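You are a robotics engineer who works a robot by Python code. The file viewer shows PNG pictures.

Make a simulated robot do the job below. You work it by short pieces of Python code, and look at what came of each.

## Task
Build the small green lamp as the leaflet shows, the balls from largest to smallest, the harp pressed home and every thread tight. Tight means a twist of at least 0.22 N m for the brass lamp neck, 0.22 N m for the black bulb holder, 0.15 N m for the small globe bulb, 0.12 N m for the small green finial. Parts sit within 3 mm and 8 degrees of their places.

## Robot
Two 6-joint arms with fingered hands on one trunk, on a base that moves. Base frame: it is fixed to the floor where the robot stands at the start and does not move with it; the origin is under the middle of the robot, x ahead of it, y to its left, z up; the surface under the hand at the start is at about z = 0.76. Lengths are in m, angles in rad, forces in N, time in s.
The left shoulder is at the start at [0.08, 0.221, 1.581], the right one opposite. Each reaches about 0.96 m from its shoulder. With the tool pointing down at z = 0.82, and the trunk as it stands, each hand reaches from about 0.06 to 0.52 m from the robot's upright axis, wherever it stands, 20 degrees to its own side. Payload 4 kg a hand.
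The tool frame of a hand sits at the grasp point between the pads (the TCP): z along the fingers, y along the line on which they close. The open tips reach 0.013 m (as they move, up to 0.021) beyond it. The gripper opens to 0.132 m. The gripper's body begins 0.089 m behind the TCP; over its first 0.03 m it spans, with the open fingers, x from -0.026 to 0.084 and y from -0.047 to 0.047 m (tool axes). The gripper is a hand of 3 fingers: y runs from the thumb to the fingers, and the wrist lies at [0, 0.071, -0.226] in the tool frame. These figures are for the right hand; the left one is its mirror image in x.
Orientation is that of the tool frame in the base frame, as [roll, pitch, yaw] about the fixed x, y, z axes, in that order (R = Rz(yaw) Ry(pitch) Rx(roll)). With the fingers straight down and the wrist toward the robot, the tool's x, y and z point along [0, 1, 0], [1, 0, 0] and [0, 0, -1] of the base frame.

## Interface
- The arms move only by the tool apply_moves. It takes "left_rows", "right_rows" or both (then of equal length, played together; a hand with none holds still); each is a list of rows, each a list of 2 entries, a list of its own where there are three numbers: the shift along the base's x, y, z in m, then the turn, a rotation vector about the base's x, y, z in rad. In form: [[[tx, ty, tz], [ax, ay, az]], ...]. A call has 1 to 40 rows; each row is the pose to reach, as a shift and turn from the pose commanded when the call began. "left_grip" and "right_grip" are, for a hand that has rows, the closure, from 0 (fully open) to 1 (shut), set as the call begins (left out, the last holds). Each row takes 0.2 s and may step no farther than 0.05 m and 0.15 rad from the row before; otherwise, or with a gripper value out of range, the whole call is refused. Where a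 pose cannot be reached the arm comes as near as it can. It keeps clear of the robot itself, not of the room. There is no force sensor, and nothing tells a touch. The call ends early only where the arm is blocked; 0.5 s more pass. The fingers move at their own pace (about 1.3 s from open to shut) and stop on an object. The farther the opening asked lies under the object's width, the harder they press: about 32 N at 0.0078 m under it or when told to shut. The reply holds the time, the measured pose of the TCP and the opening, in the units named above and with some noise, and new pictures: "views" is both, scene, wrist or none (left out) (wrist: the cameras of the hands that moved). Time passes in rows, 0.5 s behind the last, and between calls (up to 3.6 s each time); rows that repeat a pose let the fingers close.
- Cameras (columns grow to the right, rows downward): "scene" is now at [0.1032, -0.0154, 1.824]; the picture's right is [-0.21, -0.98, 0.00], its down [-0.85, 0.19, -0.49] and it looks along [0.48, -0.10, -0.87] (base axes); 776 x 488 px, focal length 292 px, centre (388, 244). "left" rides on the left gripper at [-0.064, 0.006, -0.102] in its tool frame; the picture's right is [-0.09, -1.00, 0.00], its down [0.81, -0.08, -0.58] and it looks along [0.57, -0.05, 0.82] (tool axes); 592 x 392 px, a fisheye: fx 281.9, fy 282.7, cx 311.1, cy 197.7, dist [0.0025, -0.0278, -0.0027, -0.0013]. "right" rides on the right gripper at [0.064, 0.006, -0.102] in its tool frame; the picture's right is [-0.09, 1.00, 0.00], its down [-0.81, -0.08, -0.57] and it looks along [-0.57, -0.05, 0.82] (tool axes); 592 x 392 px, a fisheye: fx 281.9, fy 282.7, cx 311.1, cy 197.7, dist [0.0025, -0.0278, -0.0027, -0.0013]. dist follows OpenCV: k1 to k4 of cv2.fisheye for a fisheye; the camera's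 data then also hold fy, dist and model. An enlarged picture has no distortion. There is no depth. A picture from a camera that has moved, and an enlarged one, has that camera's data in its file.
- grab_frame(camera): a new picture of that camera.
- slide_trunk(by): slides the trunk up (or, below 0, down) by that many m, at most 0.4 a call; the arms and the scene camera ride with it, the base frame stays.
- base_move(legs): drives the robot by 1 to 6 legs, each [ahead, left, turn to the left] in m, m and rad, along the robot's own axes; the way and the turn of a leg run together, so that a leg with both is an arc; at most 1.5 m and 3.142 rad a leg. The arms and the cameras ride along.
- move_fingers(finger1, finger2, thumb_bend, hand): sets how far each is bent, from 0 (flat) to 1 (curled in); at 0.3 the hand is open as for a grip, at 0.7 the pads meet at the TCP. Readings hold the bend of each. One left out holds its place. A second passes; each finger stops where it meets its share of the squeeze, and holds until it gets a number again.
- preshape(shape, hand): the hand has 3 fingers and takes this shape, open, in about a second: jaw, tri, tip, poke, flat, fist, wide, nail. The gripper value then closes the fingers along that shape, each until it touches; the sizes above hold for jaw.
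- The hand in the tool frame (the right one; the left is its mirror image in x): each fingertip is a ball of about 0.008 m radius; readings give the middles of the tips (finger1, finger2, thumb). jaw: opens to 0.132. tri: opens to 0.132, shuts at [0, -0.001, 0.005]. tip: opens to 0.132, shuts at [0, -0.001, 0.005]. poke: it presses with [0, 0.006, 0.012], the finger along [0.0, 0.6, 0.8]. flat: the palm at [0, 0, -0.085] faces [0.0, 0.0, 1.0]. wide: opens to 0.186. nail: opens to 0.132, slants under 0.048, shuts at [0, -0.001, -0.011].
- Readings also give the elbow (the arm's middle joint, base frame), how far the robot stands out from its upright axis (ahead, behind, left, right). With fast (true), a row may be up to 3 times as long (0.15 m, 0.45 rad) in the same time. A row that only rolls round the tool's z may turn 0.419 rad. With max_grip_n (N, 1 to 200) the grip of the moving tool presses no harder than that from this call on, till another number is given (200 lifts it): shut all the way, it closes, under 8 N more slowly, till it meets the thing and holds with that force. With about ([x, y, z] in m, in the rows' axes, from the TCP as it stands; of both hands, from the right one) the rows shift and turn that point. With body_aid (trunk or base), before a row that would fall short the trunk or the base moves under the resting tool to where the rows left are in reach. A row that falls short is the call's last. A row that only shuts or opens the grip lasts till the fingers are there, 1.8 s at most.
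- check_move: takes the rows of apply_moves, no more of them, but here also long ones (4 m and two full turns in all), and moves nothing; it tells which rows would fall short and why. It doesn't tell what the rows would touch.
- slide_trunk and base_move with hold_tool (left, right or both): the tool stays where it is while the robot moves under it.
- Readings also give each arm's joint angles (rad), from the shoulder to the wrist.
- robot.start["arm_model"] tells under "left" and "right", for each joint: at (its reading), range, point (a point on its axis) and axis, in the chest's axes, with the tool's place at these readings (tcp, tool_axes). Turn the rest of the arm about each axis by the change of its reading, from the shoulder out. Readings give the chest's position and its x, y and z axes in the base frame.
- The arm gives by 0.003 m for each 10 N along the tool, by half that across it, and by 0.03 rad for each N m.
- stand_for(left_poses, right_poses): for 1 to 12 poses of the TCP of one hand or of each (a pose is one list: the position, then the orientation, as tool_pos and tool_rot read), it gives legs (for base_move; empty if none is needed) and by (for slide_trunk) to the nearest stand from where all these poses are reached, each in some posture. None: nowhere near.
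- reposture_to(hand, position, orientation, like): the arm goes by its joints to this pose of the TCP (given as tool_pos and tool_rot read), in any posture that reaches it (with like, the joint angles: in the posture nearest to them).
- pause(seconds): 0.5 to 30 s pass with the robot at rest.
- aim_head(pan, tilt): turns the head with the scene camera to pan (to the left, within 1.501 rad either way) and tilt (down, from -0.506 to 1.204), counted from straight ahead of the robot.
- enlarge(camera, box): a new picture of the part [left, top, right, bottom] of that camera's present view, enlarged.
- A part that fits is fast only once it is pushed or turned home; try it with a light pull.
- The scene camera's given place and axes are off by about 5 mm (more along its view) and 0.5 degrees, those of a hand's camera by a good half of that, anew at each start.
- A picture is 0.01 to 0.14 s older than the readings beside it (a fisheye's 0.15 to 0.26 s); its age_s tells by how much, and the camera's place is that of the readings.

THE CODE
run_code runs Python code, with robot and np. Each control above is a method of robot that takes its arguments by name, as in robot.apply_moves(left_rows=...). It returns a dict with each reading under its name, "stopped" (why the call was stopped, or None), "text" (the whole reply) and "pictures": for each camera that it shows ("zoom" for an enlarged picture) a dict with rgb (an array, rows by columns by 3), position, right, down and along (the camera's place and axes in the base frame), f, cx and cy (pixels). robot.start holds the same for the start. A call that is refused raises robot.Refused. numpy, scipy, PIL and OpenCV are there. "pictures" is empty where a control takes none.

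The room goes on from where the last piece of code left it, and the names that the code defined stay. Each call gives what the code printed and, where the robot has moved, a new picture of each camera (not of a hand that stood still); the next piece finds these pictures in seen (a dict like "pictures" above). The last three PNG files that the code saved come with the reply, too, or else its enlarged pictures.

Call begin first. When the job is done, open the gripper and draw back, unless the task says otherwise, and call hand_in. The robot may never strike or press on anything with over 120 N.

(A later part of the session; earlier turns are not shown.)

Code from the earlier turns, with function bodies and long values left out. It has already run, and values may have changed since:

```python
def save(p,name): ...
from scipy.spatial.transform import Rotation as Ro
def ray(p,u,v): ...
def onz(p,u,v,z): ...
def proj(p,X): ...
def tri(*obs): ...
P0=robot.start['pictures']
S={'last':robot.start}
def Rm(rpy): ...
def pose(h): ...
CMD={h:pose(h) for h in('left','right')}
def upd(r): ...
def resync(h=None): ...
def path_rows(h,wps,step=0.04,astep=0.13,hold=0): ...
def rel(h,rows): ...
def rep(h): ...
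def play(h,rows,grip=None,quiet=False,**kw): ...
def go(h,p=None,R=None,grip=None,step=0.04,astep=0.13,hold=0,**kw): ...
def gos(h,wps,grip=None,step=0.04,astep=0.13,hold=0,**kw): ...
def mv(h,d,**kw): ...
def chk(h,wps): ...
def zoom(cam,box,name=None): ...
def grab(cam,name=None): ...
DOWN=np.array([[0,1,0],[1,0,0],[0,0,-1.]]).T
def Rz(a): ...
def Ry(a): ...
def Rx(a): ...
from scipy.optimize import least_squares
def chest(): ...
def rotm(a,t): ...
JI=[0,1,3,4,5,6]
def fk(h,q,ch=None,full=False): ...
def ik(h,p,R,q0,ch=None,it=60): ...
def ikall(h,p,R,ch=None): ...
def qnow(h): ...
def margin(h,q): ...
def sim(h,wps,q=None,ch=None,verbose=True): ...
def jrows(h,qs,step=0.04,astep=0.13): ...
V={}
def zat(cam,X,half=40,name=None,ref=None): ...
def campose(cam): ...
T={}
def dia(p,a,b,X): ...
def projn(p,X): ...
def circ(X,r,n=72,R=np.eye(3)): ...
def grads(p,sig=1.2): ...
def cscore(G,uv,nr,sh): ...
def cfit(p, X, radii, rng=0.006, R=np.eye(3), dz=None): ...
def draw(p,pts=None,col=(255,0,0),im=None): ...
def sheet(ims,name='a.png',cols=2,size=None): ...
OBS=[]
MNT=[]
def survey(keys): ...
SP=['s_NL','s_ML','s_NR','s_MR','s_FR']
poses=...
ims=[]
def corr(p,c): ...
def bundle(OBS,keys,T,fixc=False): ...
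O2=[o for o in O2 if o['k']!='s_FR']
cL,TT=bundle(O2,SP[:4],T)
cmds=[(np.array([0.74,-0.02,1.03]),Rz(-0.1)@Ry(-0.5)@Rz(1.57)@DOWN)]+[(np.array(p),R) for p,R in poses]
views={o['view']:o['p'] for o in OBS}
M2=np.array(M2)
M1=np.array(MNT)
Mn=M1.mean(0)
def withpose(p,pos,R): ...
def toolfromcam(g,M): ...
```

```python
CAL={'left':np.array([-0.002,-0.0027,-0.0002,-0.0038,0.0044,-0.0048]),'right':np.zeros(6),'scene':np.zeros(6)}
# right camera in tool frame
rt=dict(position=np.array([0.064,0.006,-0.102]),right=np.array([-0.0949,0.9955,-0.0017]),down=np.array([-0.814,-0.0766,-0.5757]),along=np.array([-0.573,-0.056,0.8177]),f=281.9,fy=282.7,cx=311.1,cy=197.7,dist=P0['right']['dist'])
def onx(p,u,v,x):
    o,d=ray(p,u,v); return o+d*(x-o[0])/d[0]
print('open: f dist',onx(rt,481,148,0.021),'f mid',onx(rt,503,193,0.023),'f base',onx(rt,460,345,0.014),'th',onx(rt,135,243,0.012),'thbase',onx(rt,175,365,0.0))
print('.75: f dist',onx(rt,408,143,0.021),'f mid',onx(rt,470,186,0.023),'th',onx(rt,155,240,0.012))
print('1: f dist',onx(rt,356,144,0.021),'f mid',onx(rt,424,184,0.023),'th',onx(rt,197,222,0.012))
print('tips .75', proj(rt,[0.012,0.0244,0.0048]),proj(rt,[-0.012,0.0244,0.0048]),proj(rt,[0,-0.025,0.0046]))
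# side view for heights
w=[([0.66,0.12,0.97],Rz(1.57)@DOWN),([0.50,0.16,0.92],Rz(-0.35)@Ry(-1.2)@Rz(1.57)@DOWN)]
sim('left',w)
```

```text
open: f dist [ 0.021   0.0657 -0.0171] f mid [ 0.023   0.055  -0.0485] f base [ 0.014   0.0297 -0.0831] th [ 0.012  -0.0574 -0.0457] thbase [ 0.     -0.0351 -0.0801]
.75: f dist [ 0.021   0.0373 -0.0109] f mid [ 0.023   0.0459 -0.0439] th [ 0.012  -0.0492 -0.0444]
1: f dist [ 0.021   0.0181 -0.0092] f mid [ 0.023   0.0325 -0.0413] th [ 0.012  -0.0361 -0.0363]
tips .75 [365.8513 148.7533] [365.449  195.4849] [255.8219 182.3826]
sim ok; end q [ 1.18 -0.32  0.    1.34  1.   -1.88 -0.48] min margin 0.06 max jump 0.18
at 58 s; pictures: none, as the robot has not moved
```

```python
def seg(a,b,ra,rb,n): 
    a=np.array(a,float);b=np.array(b,float);return [np.r_[a+(b-a)*t,ra+(rb-ra)*t] for t in np.linspace(0,1,n)]
def handsph(h,gap):
    ty=gap/2+0.008; k=[0,0.0244,0.074]; I=lambda v: np.interp(ty,k,v); s=[];nm=[]
    def add(n,l): s.extend(l); nm.extend([n]*len(l))
    for x in(0.012,-0.012):
        d=[x,I([0.018,0.037,0.066]),I([-0.009,-0.011,-0.017])]; m=[x,I([0.0325,0.046,0.055]),I([-0.041,-0.044,-0.0485])]
        add('tip',[np.r_[x,ty,0.005,0.008]]); add('finger',seg([x,ty,0.005],d,0.008,0.0095,4)[1:]+seg(d,m,0.0095,0.012,4)[1:]+seg(m,[x,0.03,-0.085],0.012,0.016,4)[1:])
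    m=[0,-I([0.036,0.049,0.057]),I([-0.036,-0.044,-0.046])]
    add('tip',[np.r_[0,-ty,0.004,0.008]]); add('thumb',seg([0,-ty,0.004],m,0.008,0.013,7)[1:]+seg(m,[0,-0.033,-0.085],0.013,0.016,4)[1:])
    add('palm',[np.r_[x,y,z,0.014] for x in(-0.014,0,0.014) for y in np.linspace(-0.033,0.033,5) for z in(-0.099,-0.124)])
    add('cam',[np.r_[x,y,z,0.012] for x in(0.04,0.058,0.074) for y in(-0.003,0.015) for z in(-0.101,-0.116)]+[np.r_[0.07,0.006,-0.135,0.014]])
    add('wrist',[np.r_[0,0.008,-0.15,0.048],np.r_[0,0.035,-0.182,0.045],np.r_[0,0.071,-0.226,0.062]])
    s=np.array(s)
    if h=='left': s[:,0]*=-1
    return s,nm
TH=-0.101
def box(c,half,yaw=TH,R=None): return ('box',np.array(c,float),np.array(half,float),Rz(yaw) if R is None else R)
def cyl(x,y,r,z0,z1): return ('cyl',x,y,r,z0,z1)
def sdf(ob,P):
    if ob[0]=='box':
        q=np.abs((P-ob[1])@ob[3])-ob[2]
    else:
        q=np.stack([np.hypot(P[:,0]-ob[1],P[:,1]-ob[2])-ob[3],np.abs(P[:,2]-(ob[4]+ob[5])/2)-(ob[5]-ob[4])/2],1)
    return np.linalg.norm(np.maximum(q,0),axis=1)+np.minimum(q.max(1),0)
ex=Rz(TH)[:,0];ey=Rz(TH)[:,1]
ENV={}
ENV['table']=box(np.array([0.453,-0.261,0.38])+ex*0.312,[0.312,0.647,0.381])
ENV['wall']=box(np.array([0.453,-0.261,1.2])+ex*0.76,[0.1,2,1.2])
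tc=np.array([0.5735,0.1845,0.769])
ENV['rimN']=box(tc+ex*0.002-ey*0.148,[0.003,0.148,0.009]);ENV['rimF']=box(tc+ex*0.446-ey*0.148,[0.003,0.148,0.009])
ENV['rimL']=box(tc+ex*0.224-ey*0.002,[0.224,0.003,0.009]);ENV['rimR']=box(tc+ex*0.224-ey*0.296,[0.224,0.003,0.009])
ENV['leaf']=box([0.79,-0.40,0.88],[0.005,0.22,0.14],R=Rz(TH)@Ry(0.45)); ENV['leaf2']=box([0.80,-0.40,0.80],[0.075,0.22,0.04])
ENV['shade']=cyl(0.538,-0.492,0.092,0.76,0.88)
ROD=np.array([0.540,-0.242]); ENV['rod']=cyl(*ROD,0.005,0.76,1.056); ENV['lbase']=cyl(*ROD,0.06,0.76,0.785)
T.update(TT)
for k in SP: ENV[k]=cyl(*T[k][:2],0.017,0.76,0.779)
for k,r in zip(['b1','b2','b3','b4','b5','cap','neck','holder','bulb'],[.035,.032,.029,.026,.023,.021,.015,.015,.023]): ENV[k]=cyl(*T[k][:2],r,0.76,T[k][2]+0.003)
ENV['finial']=cyl(0.84,0.046,0.012,0.76,0.805)
ENV['saddle']=box([0.945,-0.008,0.774],[0.012,0.043,0.011],yaw=0.523)
ENV['harp']=box([0.937,0.091,0.85],[0.043,0.012,0.09],yaw=-0.126)
ENV['bar1']=box([0.935,-0.103,0.77],[0.003,0.015,0.008]);ENV['bar2']=box([0.877,-0.109,0.77],[0.003,0.015,0.008])
def armsph(h,q,ch=None):
    p,R,pts,ax=fk(h,q,ch,True); return np.array(seg(pts[4],pts[2],0.05,0.06,8)+seg(pts[2],pts[1],0.065,0.075,7))
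def clear(h,rows,gap=0.132,skip=(),q=None,ch=None,thr=0.02,verbose=True,extra=None):
    hs,nm=handsph(h,gap); q=qnow(h) if q is None else q; best={}; mm=9; mj=0
    if extra is not None: hs=np.vstack([hs,extra]); nm=nm+['held']*len(extra)
    for i,(p,R) in enumerate(rows):
        q2,ok=ik(h,p,R,q,ch); mj=max(mj,np.abs(q2-q).max()); q=q2
        if not ok:
            if verbose: print('IK FAIL row',i,p,np.round(q,2))
            return None
        mm=min(mm,margin(h,q)); a=armsph(h,q,ch)
        P=np.vstack([hs[:,:3]@R.T+p,a[:,:3]]); r=np.r_[hs[:,3],a[:,3]]; n=nm+['arm']*len(a)
        for k,ob in ENV.items():
            if k in skip: continue
            d=sdf(ob,P)-r; j=d.argmin()
            if k not in best or d[j]<best[k][0]: best[k]=(round(float(d[j]),4),n[j],i)
    if verbose: print('end q',np.round(q,2),'margin',round(mm,2),'jump',round(mj,2),'close:',{k:v for k,v in best.items() if v[0]<thr})
    return dict(q=q,d=min(v[0] for v in best.values()),margin=mm,jump=mj,best=best)
def plan(h,wps,gap=0.132,**kw): return clear(h,path_rows(h,wps,0.015,0.08),gap,**kw)
w=[([0.66,0.12,0.97],Rz(1.57)@DOWN),([0.54,0.12,0.90],Rz(-0.2)@Ry(-1.0)@Rz(1.57)@DOWN)]
c=plan('left',w)
if c and c['d']>0.02:
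    gos('left',w,hold=2); g=grab('left')
    V['C1']=zat('left',[0.60,0.147,0.775],45,None,g);V['C2']=zat('left',[0.64,0.052,0.785],60,None,g);V['C3']=zat('left',[0.78,0.0,0.785],60,None,g);V['C4']=zat('left',[0.9,0.05,0.82],50,None,g)
    sheet([V[k] for k in('C1','C2','C3','C4')])
```

```text
end q [ 0.72 -0.42  0.    1.47  1.18 -1.39 -0.09] margin 0.06 jump 0.16 close: {}
left pos [0.5401 0.1202 0.901 ] dev(mm) [0.1 0.2 1. ] rdev [-0.     0.    -0.007] gap 0.1319 q [ 0.74 -0.42  0.    1.48  1.17 -1.41 -0.1 ] t 61.4
at 61 s; pictures: scene, left, a.png
```

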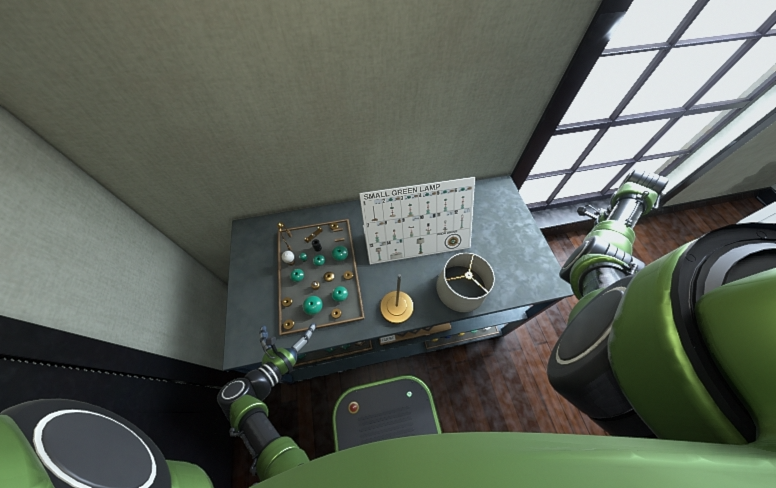

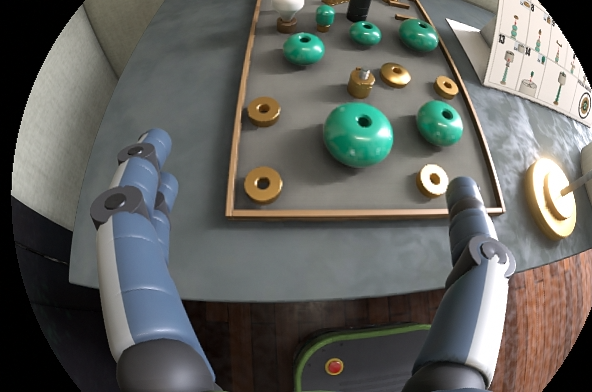

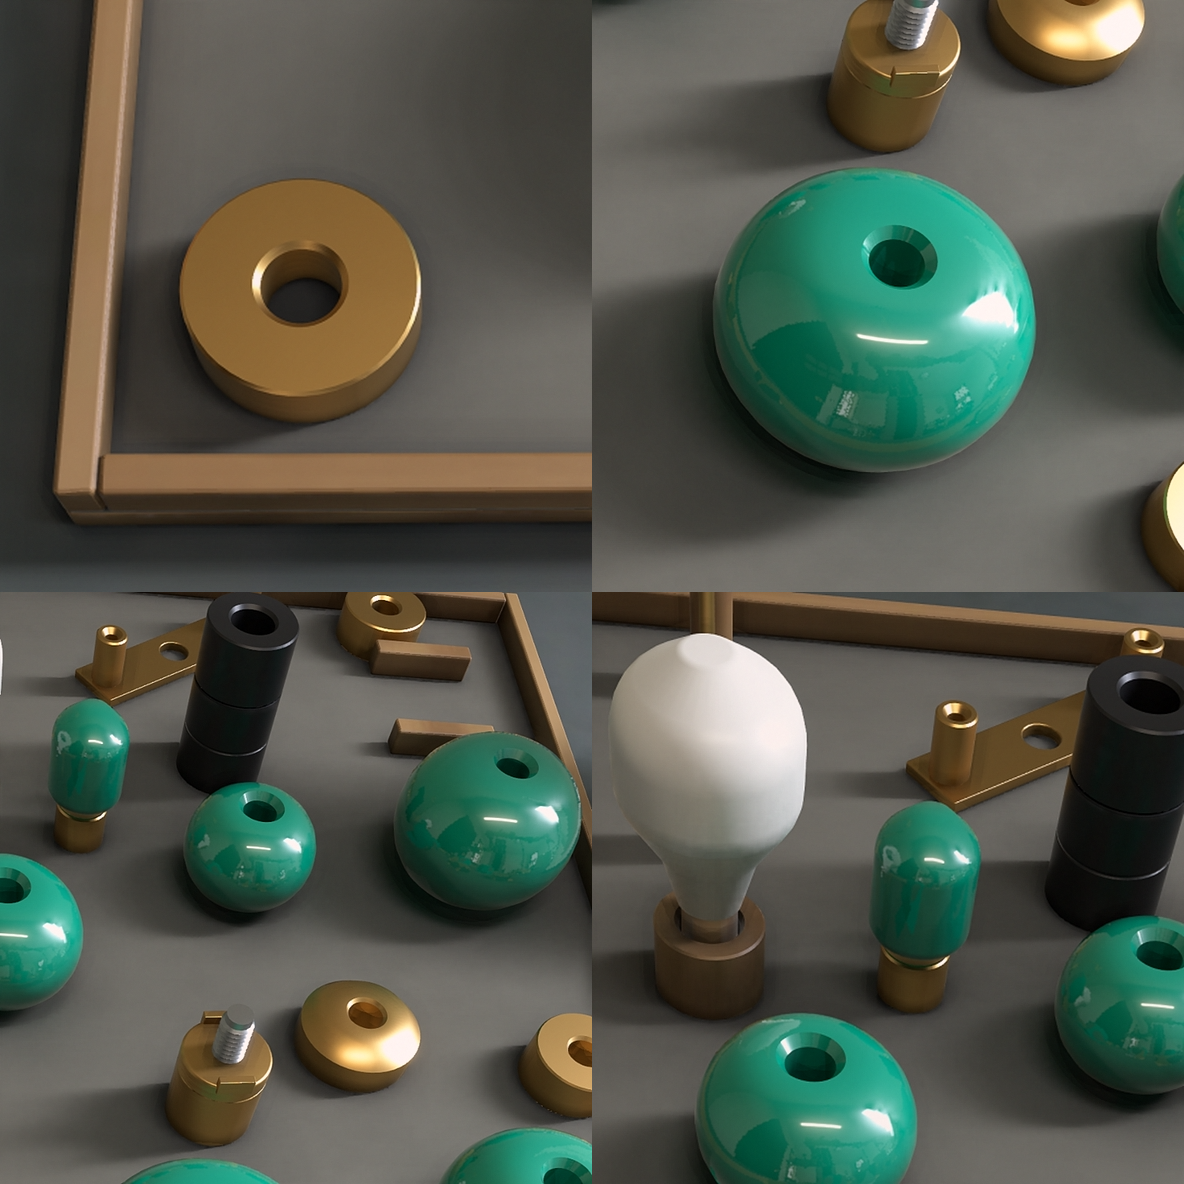

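```python
def K(p,cam='left'): return corr(p,CAL[cam])
def zof(p,u,v,xy):
    o,d=ray(p,u,v); t=np.dot(np.array(xy[:2])-o[:2],d[:2])/np.dot(d[:2],d[:2]); X=o+t*d; return X
C1,C2,C3,C4=[K(V[k]) for k in('C1','C2','C3','C4')]
a1,a2,a3,b1_,b2_,b3_=[K(V[k]) for k in('A1','A2','A3','B1','B2','B3')]
top=onz(C1,300,283,0.779); print('sNL',top, T['s_NL'])
def near(p,c,r):
    d=p['position'][:2]-c[:2]; return c[:2]+r*d/np.linalg.norm(d)
ims=[]
im=draw(C1)
for z,col in((0.779,(255,0,0)),(0.767,(0,255,0)),(0.765,(0,0,255))): draw(C1,projn(C1,circ([top[0],top[1],z],0.0168)),col,im)
ims.append(im)
F2={'b1':[(a2,259,346),(b2_,288,315),(C2,900-592,256)],'b2':[(a3,462,253),(b1_,517,463),(C3,516,765-592)],'b4':[(a2,193,97),(b2_,215,67),(C4,813-592,1057-592)],'b5':[(a3,291.5,265),(b1_,331,475),(C3,263,807-592)],
'cap':[(a2,377,161),(b2_,424.5,131),(C3,367,1013-592)],'neck':[(a2,298,207.5),(b2_,326.5,178),(C3,240,1016-592)],'holder':[(a3,325,126),(b1_,340,318),(C3,253,620-592)],'bulb':[(a3,108,181),(b1_,62,380),(C4,706-592,653-592)],
'finial':[(a3,200,199),(b1_,203,405),(C4,932-592,808-592)],'sad_l':[(a1,189,330),(b1_,264,235),(C4,956-592,713-592)],'sad_r':[(a1,272,279),(b1_,395,155),(C4,1143-592,640-592)],'sad_c':[(a1,221.5,315.5),(b1_,329.5,213),(C4,1042-592,736-592)],
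's_FR':[(a1,345,289),(b1_,518,171),(C3,385,605-592)],'rimNL':[(a2,28,437),(b2_,87,405),(C1,54,491)],'post_n':[(a1,99,355),(b1_,97,274)],'post_f':[(a1,112,243),(b1_,107,96)]}
for k,o in F2.items(): T[k],e=tri(*o); print(k,T[k],e)
print('rim bottom',zof(C1,73,523,T['rimNL']))
print('inner corner',onz(C1,103,455,T['rimNL'][2]),onz(C1,130,0,T['rimNL'][2]),onz(C1,590,453,T['rimNL'][2]))
print('neck bottom',zof(C2,885-592,152,near(C2,T['neck'],0.014)),'holder bottom',zof(C4,1103-592,932-592,near(C4,T['holder'],0.0145)))
im=draw(C2); c=T['b1']
for zc,col in((0.7865,(255,0,0)),):
    for a in np.linspace(-1.4,1.4,9): draw(C2,projn(C2,circ([c[0],c[1],zc+0.0225*np.sin(a)],0.035*np.cos(a))),col,im)
ims.append(im); sheet(ims)
```

```text
sNL [0.6031 0.1487 0.779 ] [0.6016 0.1477 0.7788]
b1 [0.6394 0.0526 0.8117] [0.0016, 0.0013, 0.0006]
b2 [ 0.818  -0.0903  0.8094] [0.0018, 0.0006, 0.0013]
b4 [0.7763 0.0876 0.8027] [0.0016, 0.001, 0.0009]
b5 [ 0.8148 -0.004   0.7992] [0.0018, 0.0008, 0.0011]
cap [ 0.7392 -0.0258  0.7834] [0.0017, 0.001, 0.0009]
neck [0.7152 0.0295 0.8065] [0.0019, 0.0011, 0.001]
holder [ 0.8778 -0.0096  0.8191] [0.0021, 0.001, 0.0013]
bulb [0.8456 0.1029 0.8414] [0.002, 0.0015, 0.0013]
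finial [0.8437 0.0511 0.8139] [0.0018, 0.0008, 0.0015]
sad_l [0.9256 0.0254 0.7903] [0.002, 0.0015, 0.0012]
sad_r [ 0.9607 -0.0361  0.7904] [0.0025, 0.0014, 0.0016]
sad_c [ 0.9426 -0.0052  0.7763] [0.0023, 0.0012, 0.0015]
s_FR [ 0.9572 -0.0952  0.785 ] [0.0024, 0.0009, 0.0017]
rimNL [0.5756 0.1836 0.7779] [0.0011, 0.0015, 0.001]
post_n [0.9018 0.0969 0.804 ] [0.0, 0.0]
post_f [0.9743 0.0881 0.8044] [0.0001, 0.0001]
rim bottom [0.5754 0.184  0.7662]
inner corner [0.5808 0.1775 0.7779] [0.6538 0.1699 0.7779] [0.5728 0.111  0.7779]
neck bottom [0.7004 0.0315 0.7722] holder bottom [ 0.863  -0.0076  0.7734]
at 61 s; pictures: a.png
```

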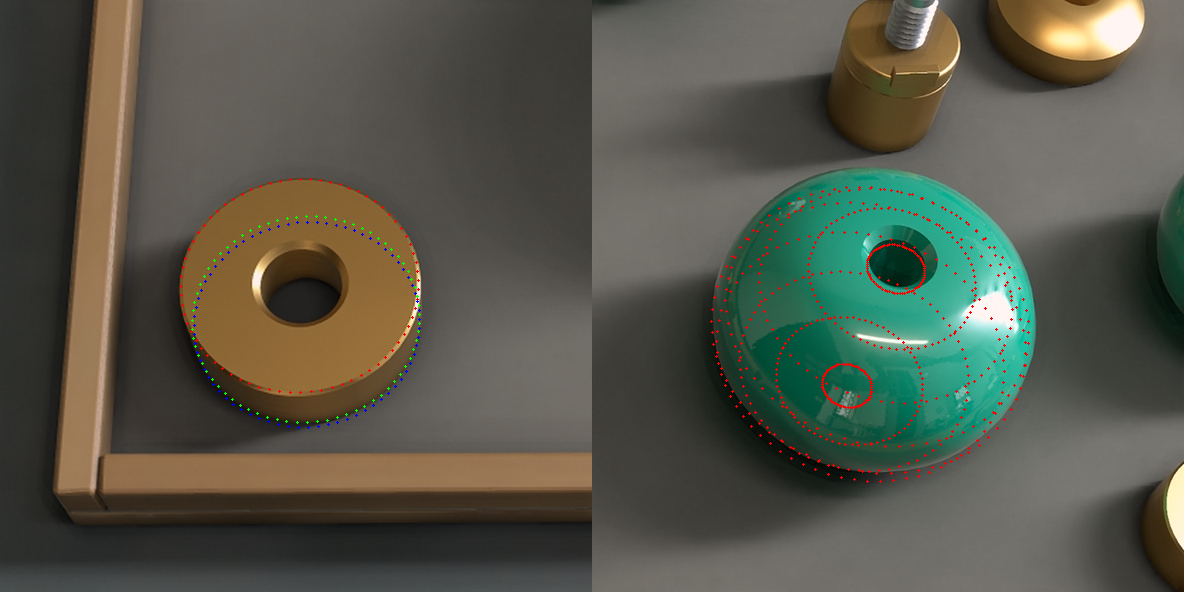

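```python
def RL(az,th,roll=0): return Rz(az)@Ry(-th)@Rz(np.pi/2)@DOWN@Rz(roll)
def RR(az,th,roll=0): return Rz(az)@Ry(-th)@Rz(-np.pi/2)@DOWN@Rz(roll)
for q in ikall('right',[0.50,-0.55,1.25],RR(0.5,1.3)): print(q)
w=[([0.50,-0.85,1.05],Rz(-0.9)@pose('right')[1]),([0.52,-0.75,1.12],RR(-0.3,0.8)),([0.52,-0.60,1.25],RR(0.3,1.2))]
c=plan('right',w,thr=0.06)
print(qnow('right'),qnow('left'))
```

```text
IK FAIL row 27 [ 0.52   -0.7071  1.1571] [ 1.16  0.27  0.    1.59  1.18 -2.01  0.59]
[ 0.946  0.728  0.     0.794 -0.106 -1.817 -0.157] [ 0.742 -0.421  0.     1.478  1.171 -1.412 -0.103]
at 61 s; pictures: none, as the robot has not moved
```

```python
MR=np.array([[-0.0949,0.9955,-0.0017],[-0.814,-0.0766,-0.5757],[-0.573,-0.056,0.8177]]).T
def chz(dz,dxy=(0,0)): cp,cR=chest(); return (cp+np.array([dxy[0],dxy[1],dz]),cR)
def lookpose(h,C,X,roll):
    a=np.array(X,float)-C; a/=np.linalg.norm(a); r=np.cross(a,[0,0,1.]); r/=np.linalg.norm(r); d=np.cross(a,r)
    Rc=np.array([r,d,a]).T@Rz(roll)
    if h=='right': R=Rc@MR.T; t=np.array([0.064,0.006,-0.102])
    else: R=Rc@Ro.from_rotvec(Mn[3:]).as_matrix().T; t=np.array([-0.064,0.006,-0.102])
    U,_,Vt=np.linalg.svd(R);R=U@Vt
    return np.array(C)-R@t,R
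ch=chz(-0.2)
for az in(-70,-90,-110):
  for roll in range(0,360,45):
    C=np.r_[ROD+0.28*np.array([np.cos(np.radians(az)),np.sin(np.radians(az))]),1.10]
    p,R=lookpose('right',C,[*ROD,1.05],np.radians(roll))
    qs=ikall('right',p,R,ch)
    if qs: print(az,roll,p,[np.round(q[JI],2).tolist() for q in qs],round(max(margin('right',q) for q in qs),2))
```

```text
-70 90 [ 0.601  -0.3916  1.0787] [[0.61, 0.27, 1.44, -0.89, 1.98, -1.34], [0.61, 0.27, 1.45, 2.25, -1.98, 1.8]] 0.03
-70 135 [ 0.5995 -0.393   1.0745] [[0.62, 0.26, 1.76, -1.41, 1.77, -0.68], [0.62, 0.26, 1.76, 1.73, -1.77, 2.46]] 0.23
-70 180 [ 0.5955 -0.3948  1.0728] [[0.49, 0.4, 1.81, -1.95, 1.96, -0.08]] 0.05
-90 90 [ 0.5462 -0.4035  1.0787] [[0.8, -0.01, 1.79, -0.93, 1.81, -1.38], [0.8, -0.01, 1.79, 2.21, -1.82, 1.76]] 0.19
-90 135 [ 0.5443 -0.4042  1.0745] [[0.8, 0.0, 2.09, -1.48, 1.62, -0.63], [0.8, -0.0, 2.09, 1.66, -1.62, 2.51]] 0.39
-90 180 [ 0.5399 -0.4046  1.0728] [[0.65, 0.19, 2.13, -2.02, 1.87, 0.08]] 0.14
-110 90 [ 0.4906 -0.3959  1.0787] [[1.0, -0.32, 2.08, -0.98, 1.71, -1.48], [1.0, -0.32, 2.08, 2.16, -1.71, 1.66]] 0.3
-110 135 [ 0.4885 -0.3959  1.0745] [[0.99, -0.31, 2.39, -1.56, 1.48, -0.66], [0.99, -0.31, 2.39, 1.58, -1.48, 2.48]] 0.18
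-110 180 [ 0.4843 -0.3947  1.0728] [[0.8, -0.05, 2.44, 1.01, -1.78, -2.94], [0.8, -0.05, 2.44, -2.13, 1.78, 0.21]] 0.13
at 61 s; pictures: none, as the robot has not moved
```

```python
qo=np.array([0.85,0.0,0,2.05,1.8,-1.62,2.45])
rows=jrows('right',[qo]); c=clear('right',rows,thr=0.08); print(len(rows),robot.check_move(right_rows=rel('right',rows[:40]))['text'])
w=[([0.62,0.10,1.12],RL(-0.1,0.8))]
c2=plan('left',w)
if c and c['d']>0.04 and c2:
    play('right',rows); gos('left',w)
    r=upd(robot.slide_trunk(by=-0.18)); resync(); rep('left');rep('right'); print(r['chest position'])
```

```text
end q [ 0.85  0.    0.    2.04  1.79 -1.62  2.45] margin 0.22 jump 0.13 close: {}
21 every row is in reach
right fingertips at the last pose, as now bent (base frame): [[0.511, -0.429, 1.218], [0.495, -0.414, 1.227], [0.586, -0.401, 1.344]]
end q [ 0.33 -0.38  0.    2.22  0.92 -1.41  1.  ] margin 0.34 jump 0.08 close: {}
right pos [ 0.5431 -0.4153  1.2847] dev(mm) [ 2.3 -0.4 -0.5] rdev [0.003 0.002 0.   ] gap 0.132 q [ 0.85  0.    0.    2.05  1.8  -1.62  2.45] t 66.7
left pos [0.5534 0.12   0.9319] dev(mm) [ -66.6   20.  -188.1] rdev [-0.028 -0.17  -0.088] gap 0.1319 q [ 0.66 -0.45  0.    1.62  1.17 -1.38  0.06] t 67.6
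left pos [0.5519 0.12   0.9072] dev(mm) [0. 0. 0.] rdev [0. 0. 0.] gap 0.1319 q [ 0.66 -0.45  0.    1.62  1.17 -1.38  0.06] t 68.6
right pos [ 0.5427 -0.4139  1.2595] dev(mm) [0. 0. 0.] rdev [0. 0. 0.] gap 0.132 q [ 0.85  0.    0.    2.05  1.8  -1.62  2.45] t 68.6
[0.1359, -0.0771, 1.5574]
at 69 s; pictures: scene, right, left
```

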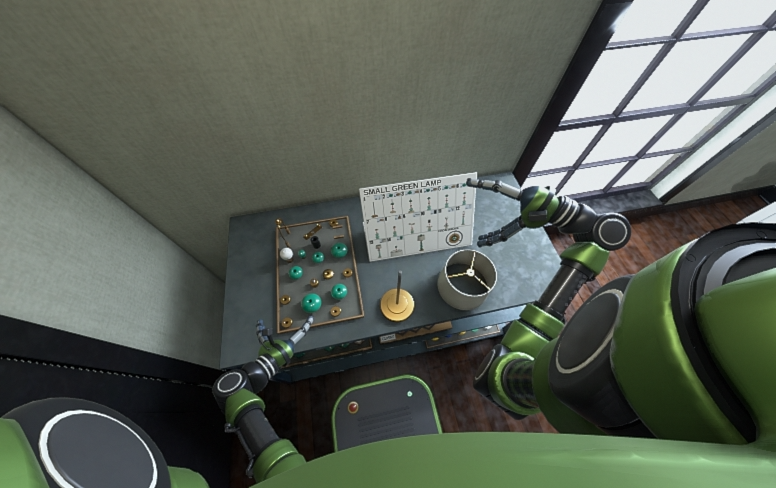

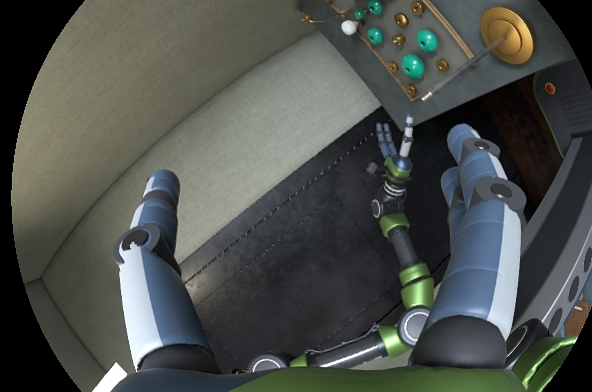

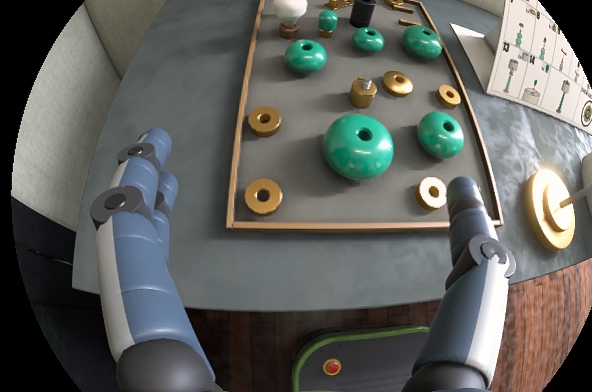

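```python
print(r['stopped']); print(r['text'])
print(chk('left',w)['stopped'])
```

```text
None
t: 68.6
left_tool_pos: [0.5519, 0.12, 0.9072]
left_tool_rot: [-3.136, 0.972, 2.958]
left_finger_gap: 0.1319
left_shape: jaw
left_bend: [0.3, 0.3, 0.3]
left_fingertips: [[-0.0122, 0.074, 0.0055], [0.0117, 0.074, 0.0056], [0.0003, -0.0747, 0.0043]]
left_joint angles: [0.665, -0.454, 0.0, 1.623, 1.169, -1.377, 0.061]
left_elbow: [0.1271, 0.0646, 1.2033]
left hand out of reach, approached as far as the arm can: row 1 (row 1: the arm would meet the robot's body; short by 0.156 m and 0.0 rad)
right_tool_pos: [0.5427, -0.4139, 1.2595]
right_tool_rot: [-2.075, 0.378, -0.73]
right_finger_gap: 0.132
right_shape: jaw
right_bend: [0.3, 0.3, 0.29]
right_fingertips: [[0.012, 0.0738, 0.0061], [-0.0122, 0.0742, 0.0059], [0.0003, -0.0746, 0.0039]]
right_joint angles: [0.852, 0.0, 0.0, 2.046, 1.799, -1.625, 2.45]
right_elbow: [0.2123, -0.3327, 1.1815]
trunk travel left (down, up): [-0.81, 0.03]
robot x, y, heading: [0.1328, -0.0732, -0.106]
stands out: [0.497, 0.29, 0.383, 0.553]
chest position: [0.1359, -0.0771, 1.5574]
chest axes: [[0.9946, -0.1042, -0.0009], [0.1042, 0.9946, 0.0006], [0.0009, -0.0007, 1.0]]
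head pan, tilt: [-0.215, 1.052]
left hand would fall short: row 1, 2, 3 (row 1: the arm would meet the robot's body; short by 0.075 m and 0.07 rad; another posture of the arm reaches the last pose; with body_aid the robot looks for a place from which the rows are in reach)
left fingertips at the last pose, as now bent (base frame): [[0.64, 0.171, 1.126], [0.623, 0.173, 1.108], [0.616, 0.024, 1.118]]
None
at 69 s; pictures: scene
```

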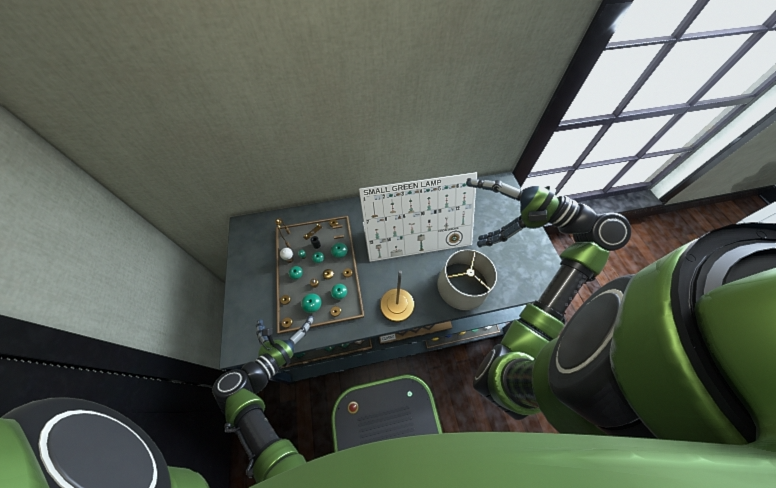

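```python
class Abort(Exception): pass
def notes(r): return [l for l in r['text'].split('\n') if ('out of reach' in l or 'blocked' in l or 'short' in l or 'stopp' in l or 'slip' in l or 'touch' in l)]
def precheck(h,rows):
    idx=list(range(len(rows))) if len(rows)<=40 else sorted(set(np.linspace(0,len(rows)-1,40).round().astype(int)))
    t=robot.check_move(**{h+'_rows':rel(h,[rows[i] for i in idx])})['text']
    if 'every row is in reach' not in t: raise Abort(t)
def play(h,rows,grip=None,quiet=False,check=True,**kw):
    if check: precheck(h,rows)
    for i in range(0,len(rows),40):
        ch=rows[i:i+40]; a={h+'_rows':rel(h,ch)}
        if grip is not None: a[h+'_grip']=float(grip)
        r=upd(robot.apply_moves(**a,**kw))
        if r['stopped'] or notes(r):
            resync(h); rep(h); raise Abort(str(r['stopped'])+' '+str(notes(r)))
        CMD[h]=ch[-1]
    if not quiet: rep(h)
    return r
def trunk(by,**kw):
    r=upd(robot.slide_trunk(by=by,**kw)); resync(); print('trunk',r['chest position'],r['stopped'],notes(r))
    if r['stopped'] or notes(r): raise Abort('trunk')
def sgo(h,wps,gap=0.132,skip=(),dmin=0.008,extra=None,thr=0.02,**kw):
    c=plan(h,wps,gap,skip=skip,extra=extra,thr=thr)
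    if not c or c['d']<dmin or c['jump']>0.5: raise Abort('plan not clear')
    return gos(h,wps,**kw)
sgo('left',[([0.66,0.12,0.95],RL(-0.1,0.9)),([0.74,0.08,1.12],RL(-0.1,0.8))])
trunk(-0.16); rep('left'); rep('right')
```

```text
end q [ 0.19 -0.04  0.    2.    0.84 -1.39  1.17] margin 0.57 jump 0.07 close: {}
left pos [0.7412 0.079  1.1212] dev(mm) [ 1.2 -1.   1.2] rdev [-0.001  0.     0.004] gap 0.1319 q [ 0.2  -0.05  0.    2.02  0.84 -1.39  1.18] t 70.8
trunk [0.1385, -0.0778, 1.3987] None []
left pos [0.7434 0.0803 0.963 ] dev(mm) [0. 0. 0.] rdev [0. 0. 0.] gap 0.1319 q [ 0.2  -0.05  0.    2.02  0.85 -1.39  1.18] t 73.2
right pos [ 0.5419 -0.415   1.1016] dev(mm) [0. 0. 0.] rdev [0. 0. 0.] gap 0.132 q [ 0.85  0.    0.    2.05  1.8  -1.62  2.45] t 73.2
at 73 s; pictures: scene, right, left
```

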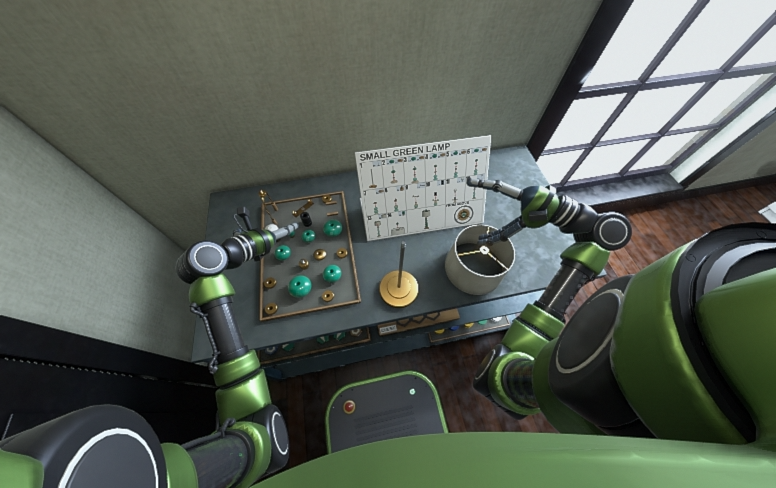

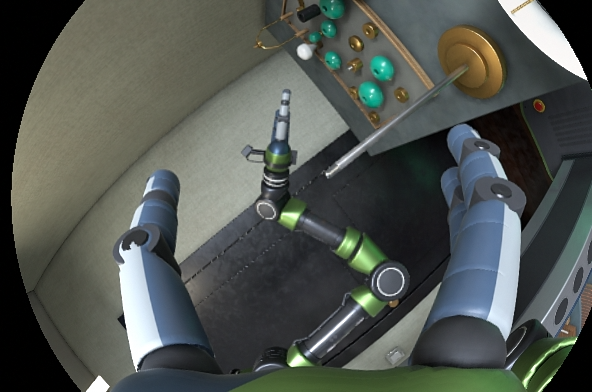

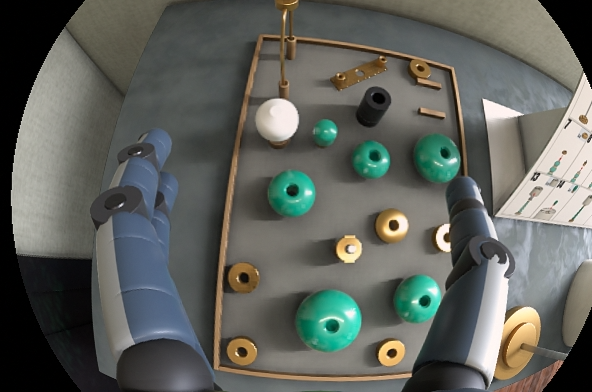

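```python
for k in ['b1','b2','b3','b4','b5','cap','neck','holder','bulb','finial']:
    o=ENV[k]; ENV[k]=cyl(*T[k][:2],o[3],0.76,max(o[5],T[k][2]+0.002))
READ=[]
def survey(keys):
    g=grab('left'); p,R=pose('left'); Rc=np.array([g['right'],g['down'],g['along']]).T
    MNT.append(np.r_[R.T@(g['position']-p),Ro.from_matrix(R.T@Rc).as_rotvec()])
    n=0
    for k in keys:
        u,v=proj(g,T[k])
        if not((195<u<430 and 30<v<340) or (80<u<520 and 30<v<110)): continue
        z=zat('left',T[k],0.03*282/np.linalg.norm(T[k]-g['position']),None,g)
        OBS.append(dict(k=k,p=z,view=len(MNT)-1)); n+=1
    print('seen',n)
cal=[([0.70,0.08,0.88],RL(0.0,0.7)),([0.68,0.0,0.88],RL(-0.7,0.8)),([0.66,0.0,0.88],RL(-0.1,1.1)),([0.68,0.05,0.88],RL(0.55,0.55)),([0.70,0.06,0.89],RL(0.4,0.1)),([0.66,0.04,0.88],RL(-0.35,0.2)),([0.80,-0.03,0.90],RL(0.0,0.6)),([0.87,-0.04,0.89],RL(-0.3,0.8)),([0.68,-0.03,0.88],RL(-0.3,0.5))]
for w in cal:
    try:
        sgo('left',[w],dmin=0.025,hold=2,quiet=True); survey(SP)
    except Abort as e:
        print('skip',str(e)[:200])
        if 'plan' not in str(e) and 'would fall' not in str(e): break
ims=[]
for o in OBS:
    if 'uv' not in o:
        o['uv'],o['sc'],pts=cfit(K(o['p']),T[o['k']],[0.0162,0.0066]); ims.append(draw(o['p'],pts))
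sheet(ims,'a.png',7,180)
```

```text
end q [ 0.15 -0.16  0.    1.93  0.79 -1.23  1.19] margin 0.57 jump 0.02 close: {}
seen 3
end q [ 0.17 -0.04  0.    1.76  1.02 -1.7   0.66] margin 0.3 jump 0.07 close: {}
seen 2
end q [-0.08 -0.38  0.    1.91  1.07 -0.72  0.68] margin 0.39 jump 0.13 close: {}
seen 2
end q [-0.17 -0.16  0.    1.99  0.17 -0.99  2.16] margin 0.56 jump 0.17 close: {}
seen 2
end q [ 0.06  0.12  0.    1.8   0.58 -1.52  2.07] margin 0.49 jump 0.1 close: {}
seen 2
end q [ 0.07  0.09  0.    1.81  0.76 -1.87  1.42] margin 0.14 jump 0.07 close: {}
seen 3
end q [-0.11  0.19  0.    1.64  0.62 -1.18  1.51] margin 0.19 jump 0.07 close: {}
seen 2
end q [-0.01  0.34  0.    1.31  0.91 -1.18  0.92] margin 0.83 jump 0.12 close: {}
seen 1
end q [-0.07 -0.02  0.    1.86  0.76 -1.47  1.33] margin 0.53 jump 0.05 close: {}
seen 2
at 89 s; pictures: scene, left, a.png
```

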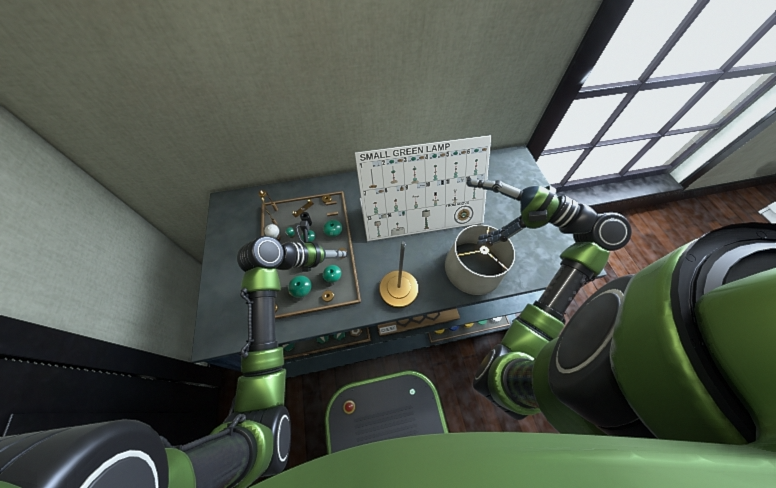

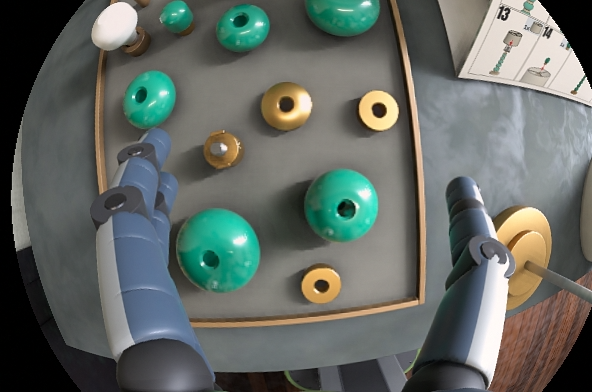

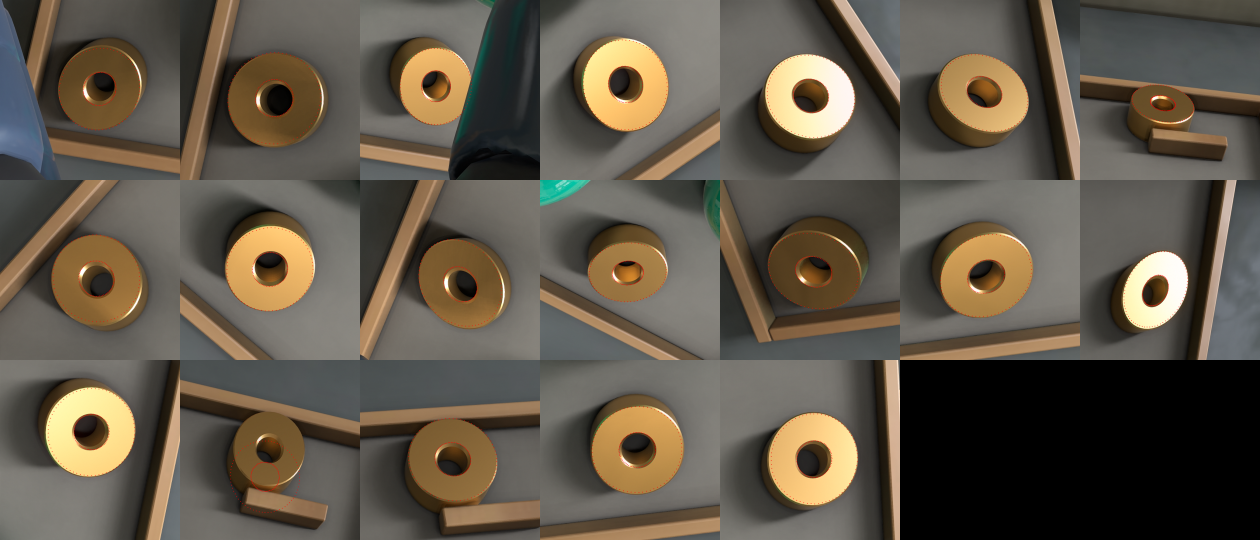

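```python
M1=np.array(MNT); Mn=M1.mean(0); print(Mn,M1.std(0)*1000)
Mn[:3]=(Mn[:3]+np.array([-0.064,0.006,-0.102]))/2
def avgp(o): return withpose(o['p'],*toolfromcam(o['p'],(M1[o['view']]+Mn)/2))
def bundle2(O,keys):
    nv=len(MNT); P=[avgp(o) for o in O]
    def res(x):
        c=x[:6]; z=x[6]; out=[]; vv=x[7+2*len(keys):].reshape(-1,6)
        for o,p in zip(O,P):
            i=keys.index(o['k']); X=np.r_[x[7+2*i:9+2*i],z]; oo,d=ray(corr(p,c+vv[o['view']]),*o['uv']); out+=list(np.cross(X-oo,d)/0.00025)
        out+=list(c[:3]/0.002)+list(c[3:]/0.004)+list((vv/np.array([.0004]*3+[.0012]*3)).ravel())
        return np.array(out)
    s=least_squares(res,np.r_[np.zeros(6),0.779,np.concatenate([T[k][:2] for k in keys]),np.zeros(6*nv)],x_scale=1e-3,loss='soft_l1')
    cov=np.linalg.inv(s.jac.T@s.jac); r=np.linalg.norm(s.fun[:3*len(O)].reshape(-1,3),axis=1)*0.25
    print('c',s.x[:6]*1000,'z',s.x[6],'sd',np.sqrt(np.diag(cov))[:9]*1000,'\nres',np.round(r,2)); print('view sd',s.x[7+2*len(keys):].reshape(-1,6).std(0)*1000)
    return s.x[:6],{k:np.r_[s.x[7+2*i:9+2*i],s.x[6]] for i,k in enumerate(keys)}
O2=[o for o in OBS if not(o['k']=='s_FR' and o['view'] in(4,12))]
cL,TT=bundle2(O2,SP); CAL['left']=cL; T.update(TT)
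for ro,ri in((0.016,0.0066),(0.0162,0.0066),(0.0164,0.0066),(0.0166,0.0066),(0.0164,0.0064),(0.0164,0.0068)):
    print(ro,ri,np.mean([cfit(K(avgp(o)),T[o['k']],[ro,ri],0.002)[1] for o in O2[23::3]]))
print(TT)
```

```text
[-0.0641  0.0062 -0.1013 -0.463   0.5088 -1.6067] [0.8984 0.7792 0.589  1.58   1.3711 1.0468]
c [-1.7286 -1.8065 -0.7221 -2.6626  6.0199 -2.6331] z 0.7789623618337015 sd [0.6227 0.6265 0.7636 1.9148 1.7501 2.4937 0.8532 0.5589 0.5438] 
res [0.08 0.26 0.58 0.03 0.09 0.15 0.26 0.48 0.23 0.05 0.43 0.33 0.36 1.37 0.4  0.11 0.09 0.26 0.11 0.11 0.22 0.25 0.25 0.1  0.32 0.08 1.03 0.15 0.14
 0.13 0.38 0.47 0.24 0.17 0.28 0.12 0.24 0.15 0.26 0.18 0.08 0.35]
view sd [0.5669 1.4188 0.3793 1.0171 1.1887 0.965 ]
0.016 0.0066 0.27550429187274145
0.0162 0.0066 0.32009817044222416
0.0164 0.0066 0.37636361864669726
0.0166 0.0066 0.42198973437545745
0.0164 0.0064 0.3470051367215791
0.0164 0.0068 0.41761599934470267
{'s_NL': array([0.6   , 0.1482, 0.779 ]), 's_ML': array([0.6861, 0.1418, 0.779 ]), 's_NR': array([ 0.5871, -0.0233,  0.779 ]), 's_MR': array([ 0.7204, -0.1004,  0.779 ]), 's_FR': array([ 0.9612, -0.0986,  0.779 ])}
at 89 s; pictures: none, as the robot has not moved
```

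```python
for ro,ri in((0.0166,0.0068),(0.0168,0.0068),(0.017,0.0068),(0.0168,0.007),(0.0166,0.007)):
    print(ro,ri,np.mean([cfit(K(avgp(o)),T[o['k']],[ro,ri],0.004)[1] for o in O2[23::3]]))
for o in OBS: o['uv'],o['sc'],pts=cfit(K(avgp(o)),T[o['k']],[0.0167,0.0069],0.005)
O2=[o for o in OBS if not(o['k']=='s_FR' and o['view'] in(4,))]
cL,TT=bundle2(O2,SP); CAL['left']=cL; T.update(TT); print(TT)
for o in O2:
    X=onz(K(avgp(o)),*o['uv'],T[o['k']][2]); print(o['view'],o['k'],np.round((X-T[o['k']])[:2]*1000,1),end=' | ')
```

```text
0.0166 0.0068 0.4816611916621607
0.0168 0.0068 0.43744294769088576
0.017 0.0068 0.410366532209509
0.0168 0.007 0.36564351072407025
0.0166 0.007 0.396524517551072
c [-1.4601 -1.803  -1.3107 -2.8972  5.3644 -2.3018] z 0.7789414871130736 sd [0.6094 0.628  0.7757 1.9429 1.7479 2.462  0.8772 0.5661 0.5372] 
res [0.05 0.13 0.08 0.18 0.07 0.05 0.21 0.26 0.05 0.13 0.12 0.34 0.2  0.16 0.08 0.25 0.36 0.19 0.15 0.03 0.13 0.12 0.13 0.16 0.14 0.34 0.44 0.04 0.15
 0.1  0.31 0.74 0.31 0.25 0.31 0.21 0.08 0.05 2.16 0.43 0.17 0.05 0.27]
view sd [0.7189 0.5023 1.8894 1.0368 1.0454 1.7396]
{'s_NL': array([0.6001, 0.1481, 0.7789]), 's_ML': array([0.6857, 0.1414, 0.7789]), 's_NR': array([ 0.5867, -0.0234,  0.7789]), 's_MR': array([ 0.7204, -0.1004,  0.7789]), 's_FR': array([ 0.961 , -0.0983,  0.7789])}
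0 s_NL [0.1 0.6] | 0 s_ML [0.1 0.4] | 0 s_NR [-0.   0.7] | 0 s_MR [-0.3  0.7] | 1 s_NL [-0.5  0.2] | 1 s_ML [-0.6  0.1] | 1 s_NR [-0.4  0.1] | 1 s_MR [-0.8  0.6] | 2 s_NL [-0.6  0.2] | 2 s_ML [-0.5  0. ] | 2 s_NR [-0.6  0.2] | 2 s_MR [-1.2  0.6] | 3 s_NL [ 0.  -0.4] | 3 s_ML [ 0.1 -0.1] | 3 s_NR [ 0.4 -0.4] | 3 s_MR [ 0.5 -0.3] | 3 s_FR [ 1.4 -0.9] | 4 s_NL [ 1.1 -0.3] | 4 s_ML [ 1. -0.] | 4 s_NR [1.1 0.3] | 4 s_MR [0.7 0.5] | 5 s_NL [-1.2  0.8] | 5 s_ML [-0.7  0.6] | 5 s_NR [-1.4  0.4] | 6 s_NL [-0.7 -0.2] | 6 s_ML [-1.8 -0.1] | 6 s_NR [-0.7  1.8] | 7 s_NR [ 0.5 -0.2] | 7 s_MR [ 0.8 -0.5] | 8 s_MR [1.1 1.5] | 8 s_FR [3.2 2. ] | 9 s_ML [-0.6  1. ] | 9 s_NR [ 0.1 -0.5] | 10 s_ML [ 0.2 -0. ] | 10 s_NR [-0.8 -0. ] | 11 s_NL [0.3 1. ] | 11 s_NR [0.1 0.5] | 11 s_MR [0.3 0.4] | 12 s_MR [ 5.2 -1. ] | 12 s_FR [-4.3  1.1] | 13 s_FR [-0.5 -2.3] | 14 s_NR [ 0.4 -0.7] | 14 s_MR [ 0.8 -1. ] |
at 89 s; pictures: none, as the robot has not moved
```

```python
O2=[o for o in O2 if o['view']!=12]
cL,TT=bundle2(O2,SP); CAL['left']=cL; T.update(TT)
for k in SP: ENV[k]=cyl(*T[k][:2],0.017,0.76,0.779)
ENV['table']=box(np.array([0.453,-0.261,0.382])+ex*0.312,[0.312,0.647,0.382])
tc=np.array([0.5745,0.1840,0.769]); ENV['floor']=box(tc+ex*0.224-ey*0.149-[0,0,0.006],[0.224,0.149,0.004])
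ENV['rimN']=box(tc+ex*0.003-ey*0.149,[0.003,0.149,0.0085]);ENV['rimL']=box(tc+ex*0.224-ey*0.003,[0.224,0.003,0.0085]);ENV['rimR']=box(tc+ex*0.224-ey*0.297,[0.224,0.003,0.0085]);ENV['rimF']=box(tc+ex*0.446-ey*0.149,[0.003,0.149,0.0085])
G=lambda gap: float(np.clip(1-gap/0.132,0,1))
PIN=np.array([0.006,0,0.0045]); TILT=0.96
def at(X,R,off): return (np.array(X,float)-R@off,R)
def look(h='left'):
    g=grab(h); p,R=pose(h); Rc=np.array([g['right'],g['down'],g['along']]).T
    if h=='left':
        M=np.r_[R.T@(g['position']-p),Ro.from_matrix(R.T@Rc).as_rotvec()]; tp=toolfromcam(g,(M+Mn)/2); S['tp']=tp
    return g
def zl(X,size=0.03,g=None):
    g=look() if g is None else g
    z=zat('left',X,max(33,size*282/np.linalg.norm(np.array(X)-g['position'])),None,K(g))
    return K(withpose(z,*S['tp']))
Rp=RL(-0.1,TILT,0.248); X=np.r_[T['s_NR'][:2],0.7755]
print(plan('left',[at(X+[0,0,0.07],Rp,PIN),at(X,Rp,PIN)],0.048))
sgo('left',[at(X+[0,0,0.07],Rp,PIN),at(X+[0,0,0.025],Rp,PIN)],gap=0.06,grip=G(0.05),hold=2)
z=zl(T['s_NR']); uv,sc,pts=cfit(z,T['s_NR'],[0.0166,0.0068]); print(onz(z,*uv,0.779),T['s_NR'],sc); sheet([draw(z,pts)])
print(S['last']['left_fingertips'])
```

```text
c [-1.877  -1.7141 -0.5054 -2.2854  6.2809 -2.802 ] z 0.7797740022342624 sd [0.5976 0.5925 0.7247 1.7655 1.6316 2.509  0.7891 0.5446 0.5231] 
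res [0.05 0.13 0.05 0.04 0.06 0.07 0.16 0.19 0.06 0.11 0.09 0.25 0.14 0.11 0.06 0.18 0.06 0.19 0.11 0.05 0.08 0.12 0.15 0.15 0.16 0.34 0.47 0.06 0.09
 0.08 0.29 0.53 0.28 0.22 0.24 0.11 0.08 0.07 0.17 0.04 0.21]
view sd [0.5025 0.4931 0.5418 0.7752 1.0294 1.1964]
end q [-0.27 -0.44  0.    1.77  0.86 -0.64  0.73] margin 0.55 jump 0.12 close: {'table': (0.0021, 'tip', 11), 'rimN': (-0.0005, 'thumb', 11), 's_NR': (0.0075, 'tip', 11), 'b1': (0.0166, 'finger', 11), 'floor': (-0.0009, 'tip', 11)}
{'q': array([-0.2707, -0.4387,  0.    ,  1.7716,  0.8589, -0.6435,  0.7278]), 'd': -0.0009, 'margin': np.float64(0.5480480522228302), 'jump': np.float64(0.1233070623291338), 'best': {'table': (0.0021, 'tip', 11), 'wall': (0.444, 'tip', 0), 'rimN': (-0.0005, 'thumb', 11), 'rimF': (0.3192, 'tip', 0), 'rimL': (0.1422, 'finger', 11), 'rimR': (0.0326, 'thumb', 11), 'leaf': (0.1663, 'tip', 0), 'leaf2': (0.139, 'tip', 0), 'shade': (0.3184, 'thumb', 5), 'rod': (0.1556, 'thumb', 5), 'lbase': (0.1015, 'thumb', 11), 's_NL': (0.102, 'finger', 11), 's_ML': (0.1344, 'finger', 11), 's_NR': (0.0075, 'tip', 11), 's_MR': (0.1, 'tip', 0), 's_FR': (0.2815, 'tip', 0), 'b1': (0.0166, 'finger', 11), 'b2': (0.1339, 'tip', 0), 'b3': (0.0329, 'tip', 11), 'b4': (0.1166, 'tip', 0), 'b5': (0.1217, 'tip', 0), 'cap': (0.0901, 'tip', 0), 'neck': (0.0612, 'tip', 0), 'holder': (0.176, 'tip', 0), 'bulb': (0.1621, 'tip', 0), 'finial': (0.157, 'tip', 0), 'saddle': (0.2371, 'tip', 0), 'harp': (0.2141, 'finger', 0), 'bar1': (0.2707, 'tip', 0), 'bar2': (0.2236, 'tip', 0), 'floor': (-0.0009, 'tip', 11)}}
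end q [-0.27 -0.46  0.    1.86  0.79 -0.69  0.81] margin 0.55 jump 0.12 close: {'b1': (0.0143, 'tip', 9)}
left pos [ 0.5885 -0.0255  0.808 ] dev(mm) [ 1.7 -1.3  0.2] rdev [0.004 0.006 0.   ] gap 0.0492 q [-0.28 -0.46  0.    1.87  0.78 -0.69  0.83] t 90.9
[ 0.5884 -0.0229  0.779 ] [ 0.5873 -0.0227  0.7798] 0.5100937399335446
[[-0.0122, 0.0331, 0.0062], [0.0125, 0.0324, 0.0052], [-0.0004, -0.0345, 0.0042]]
at 91 s; pictures: scene, left, a.png
```

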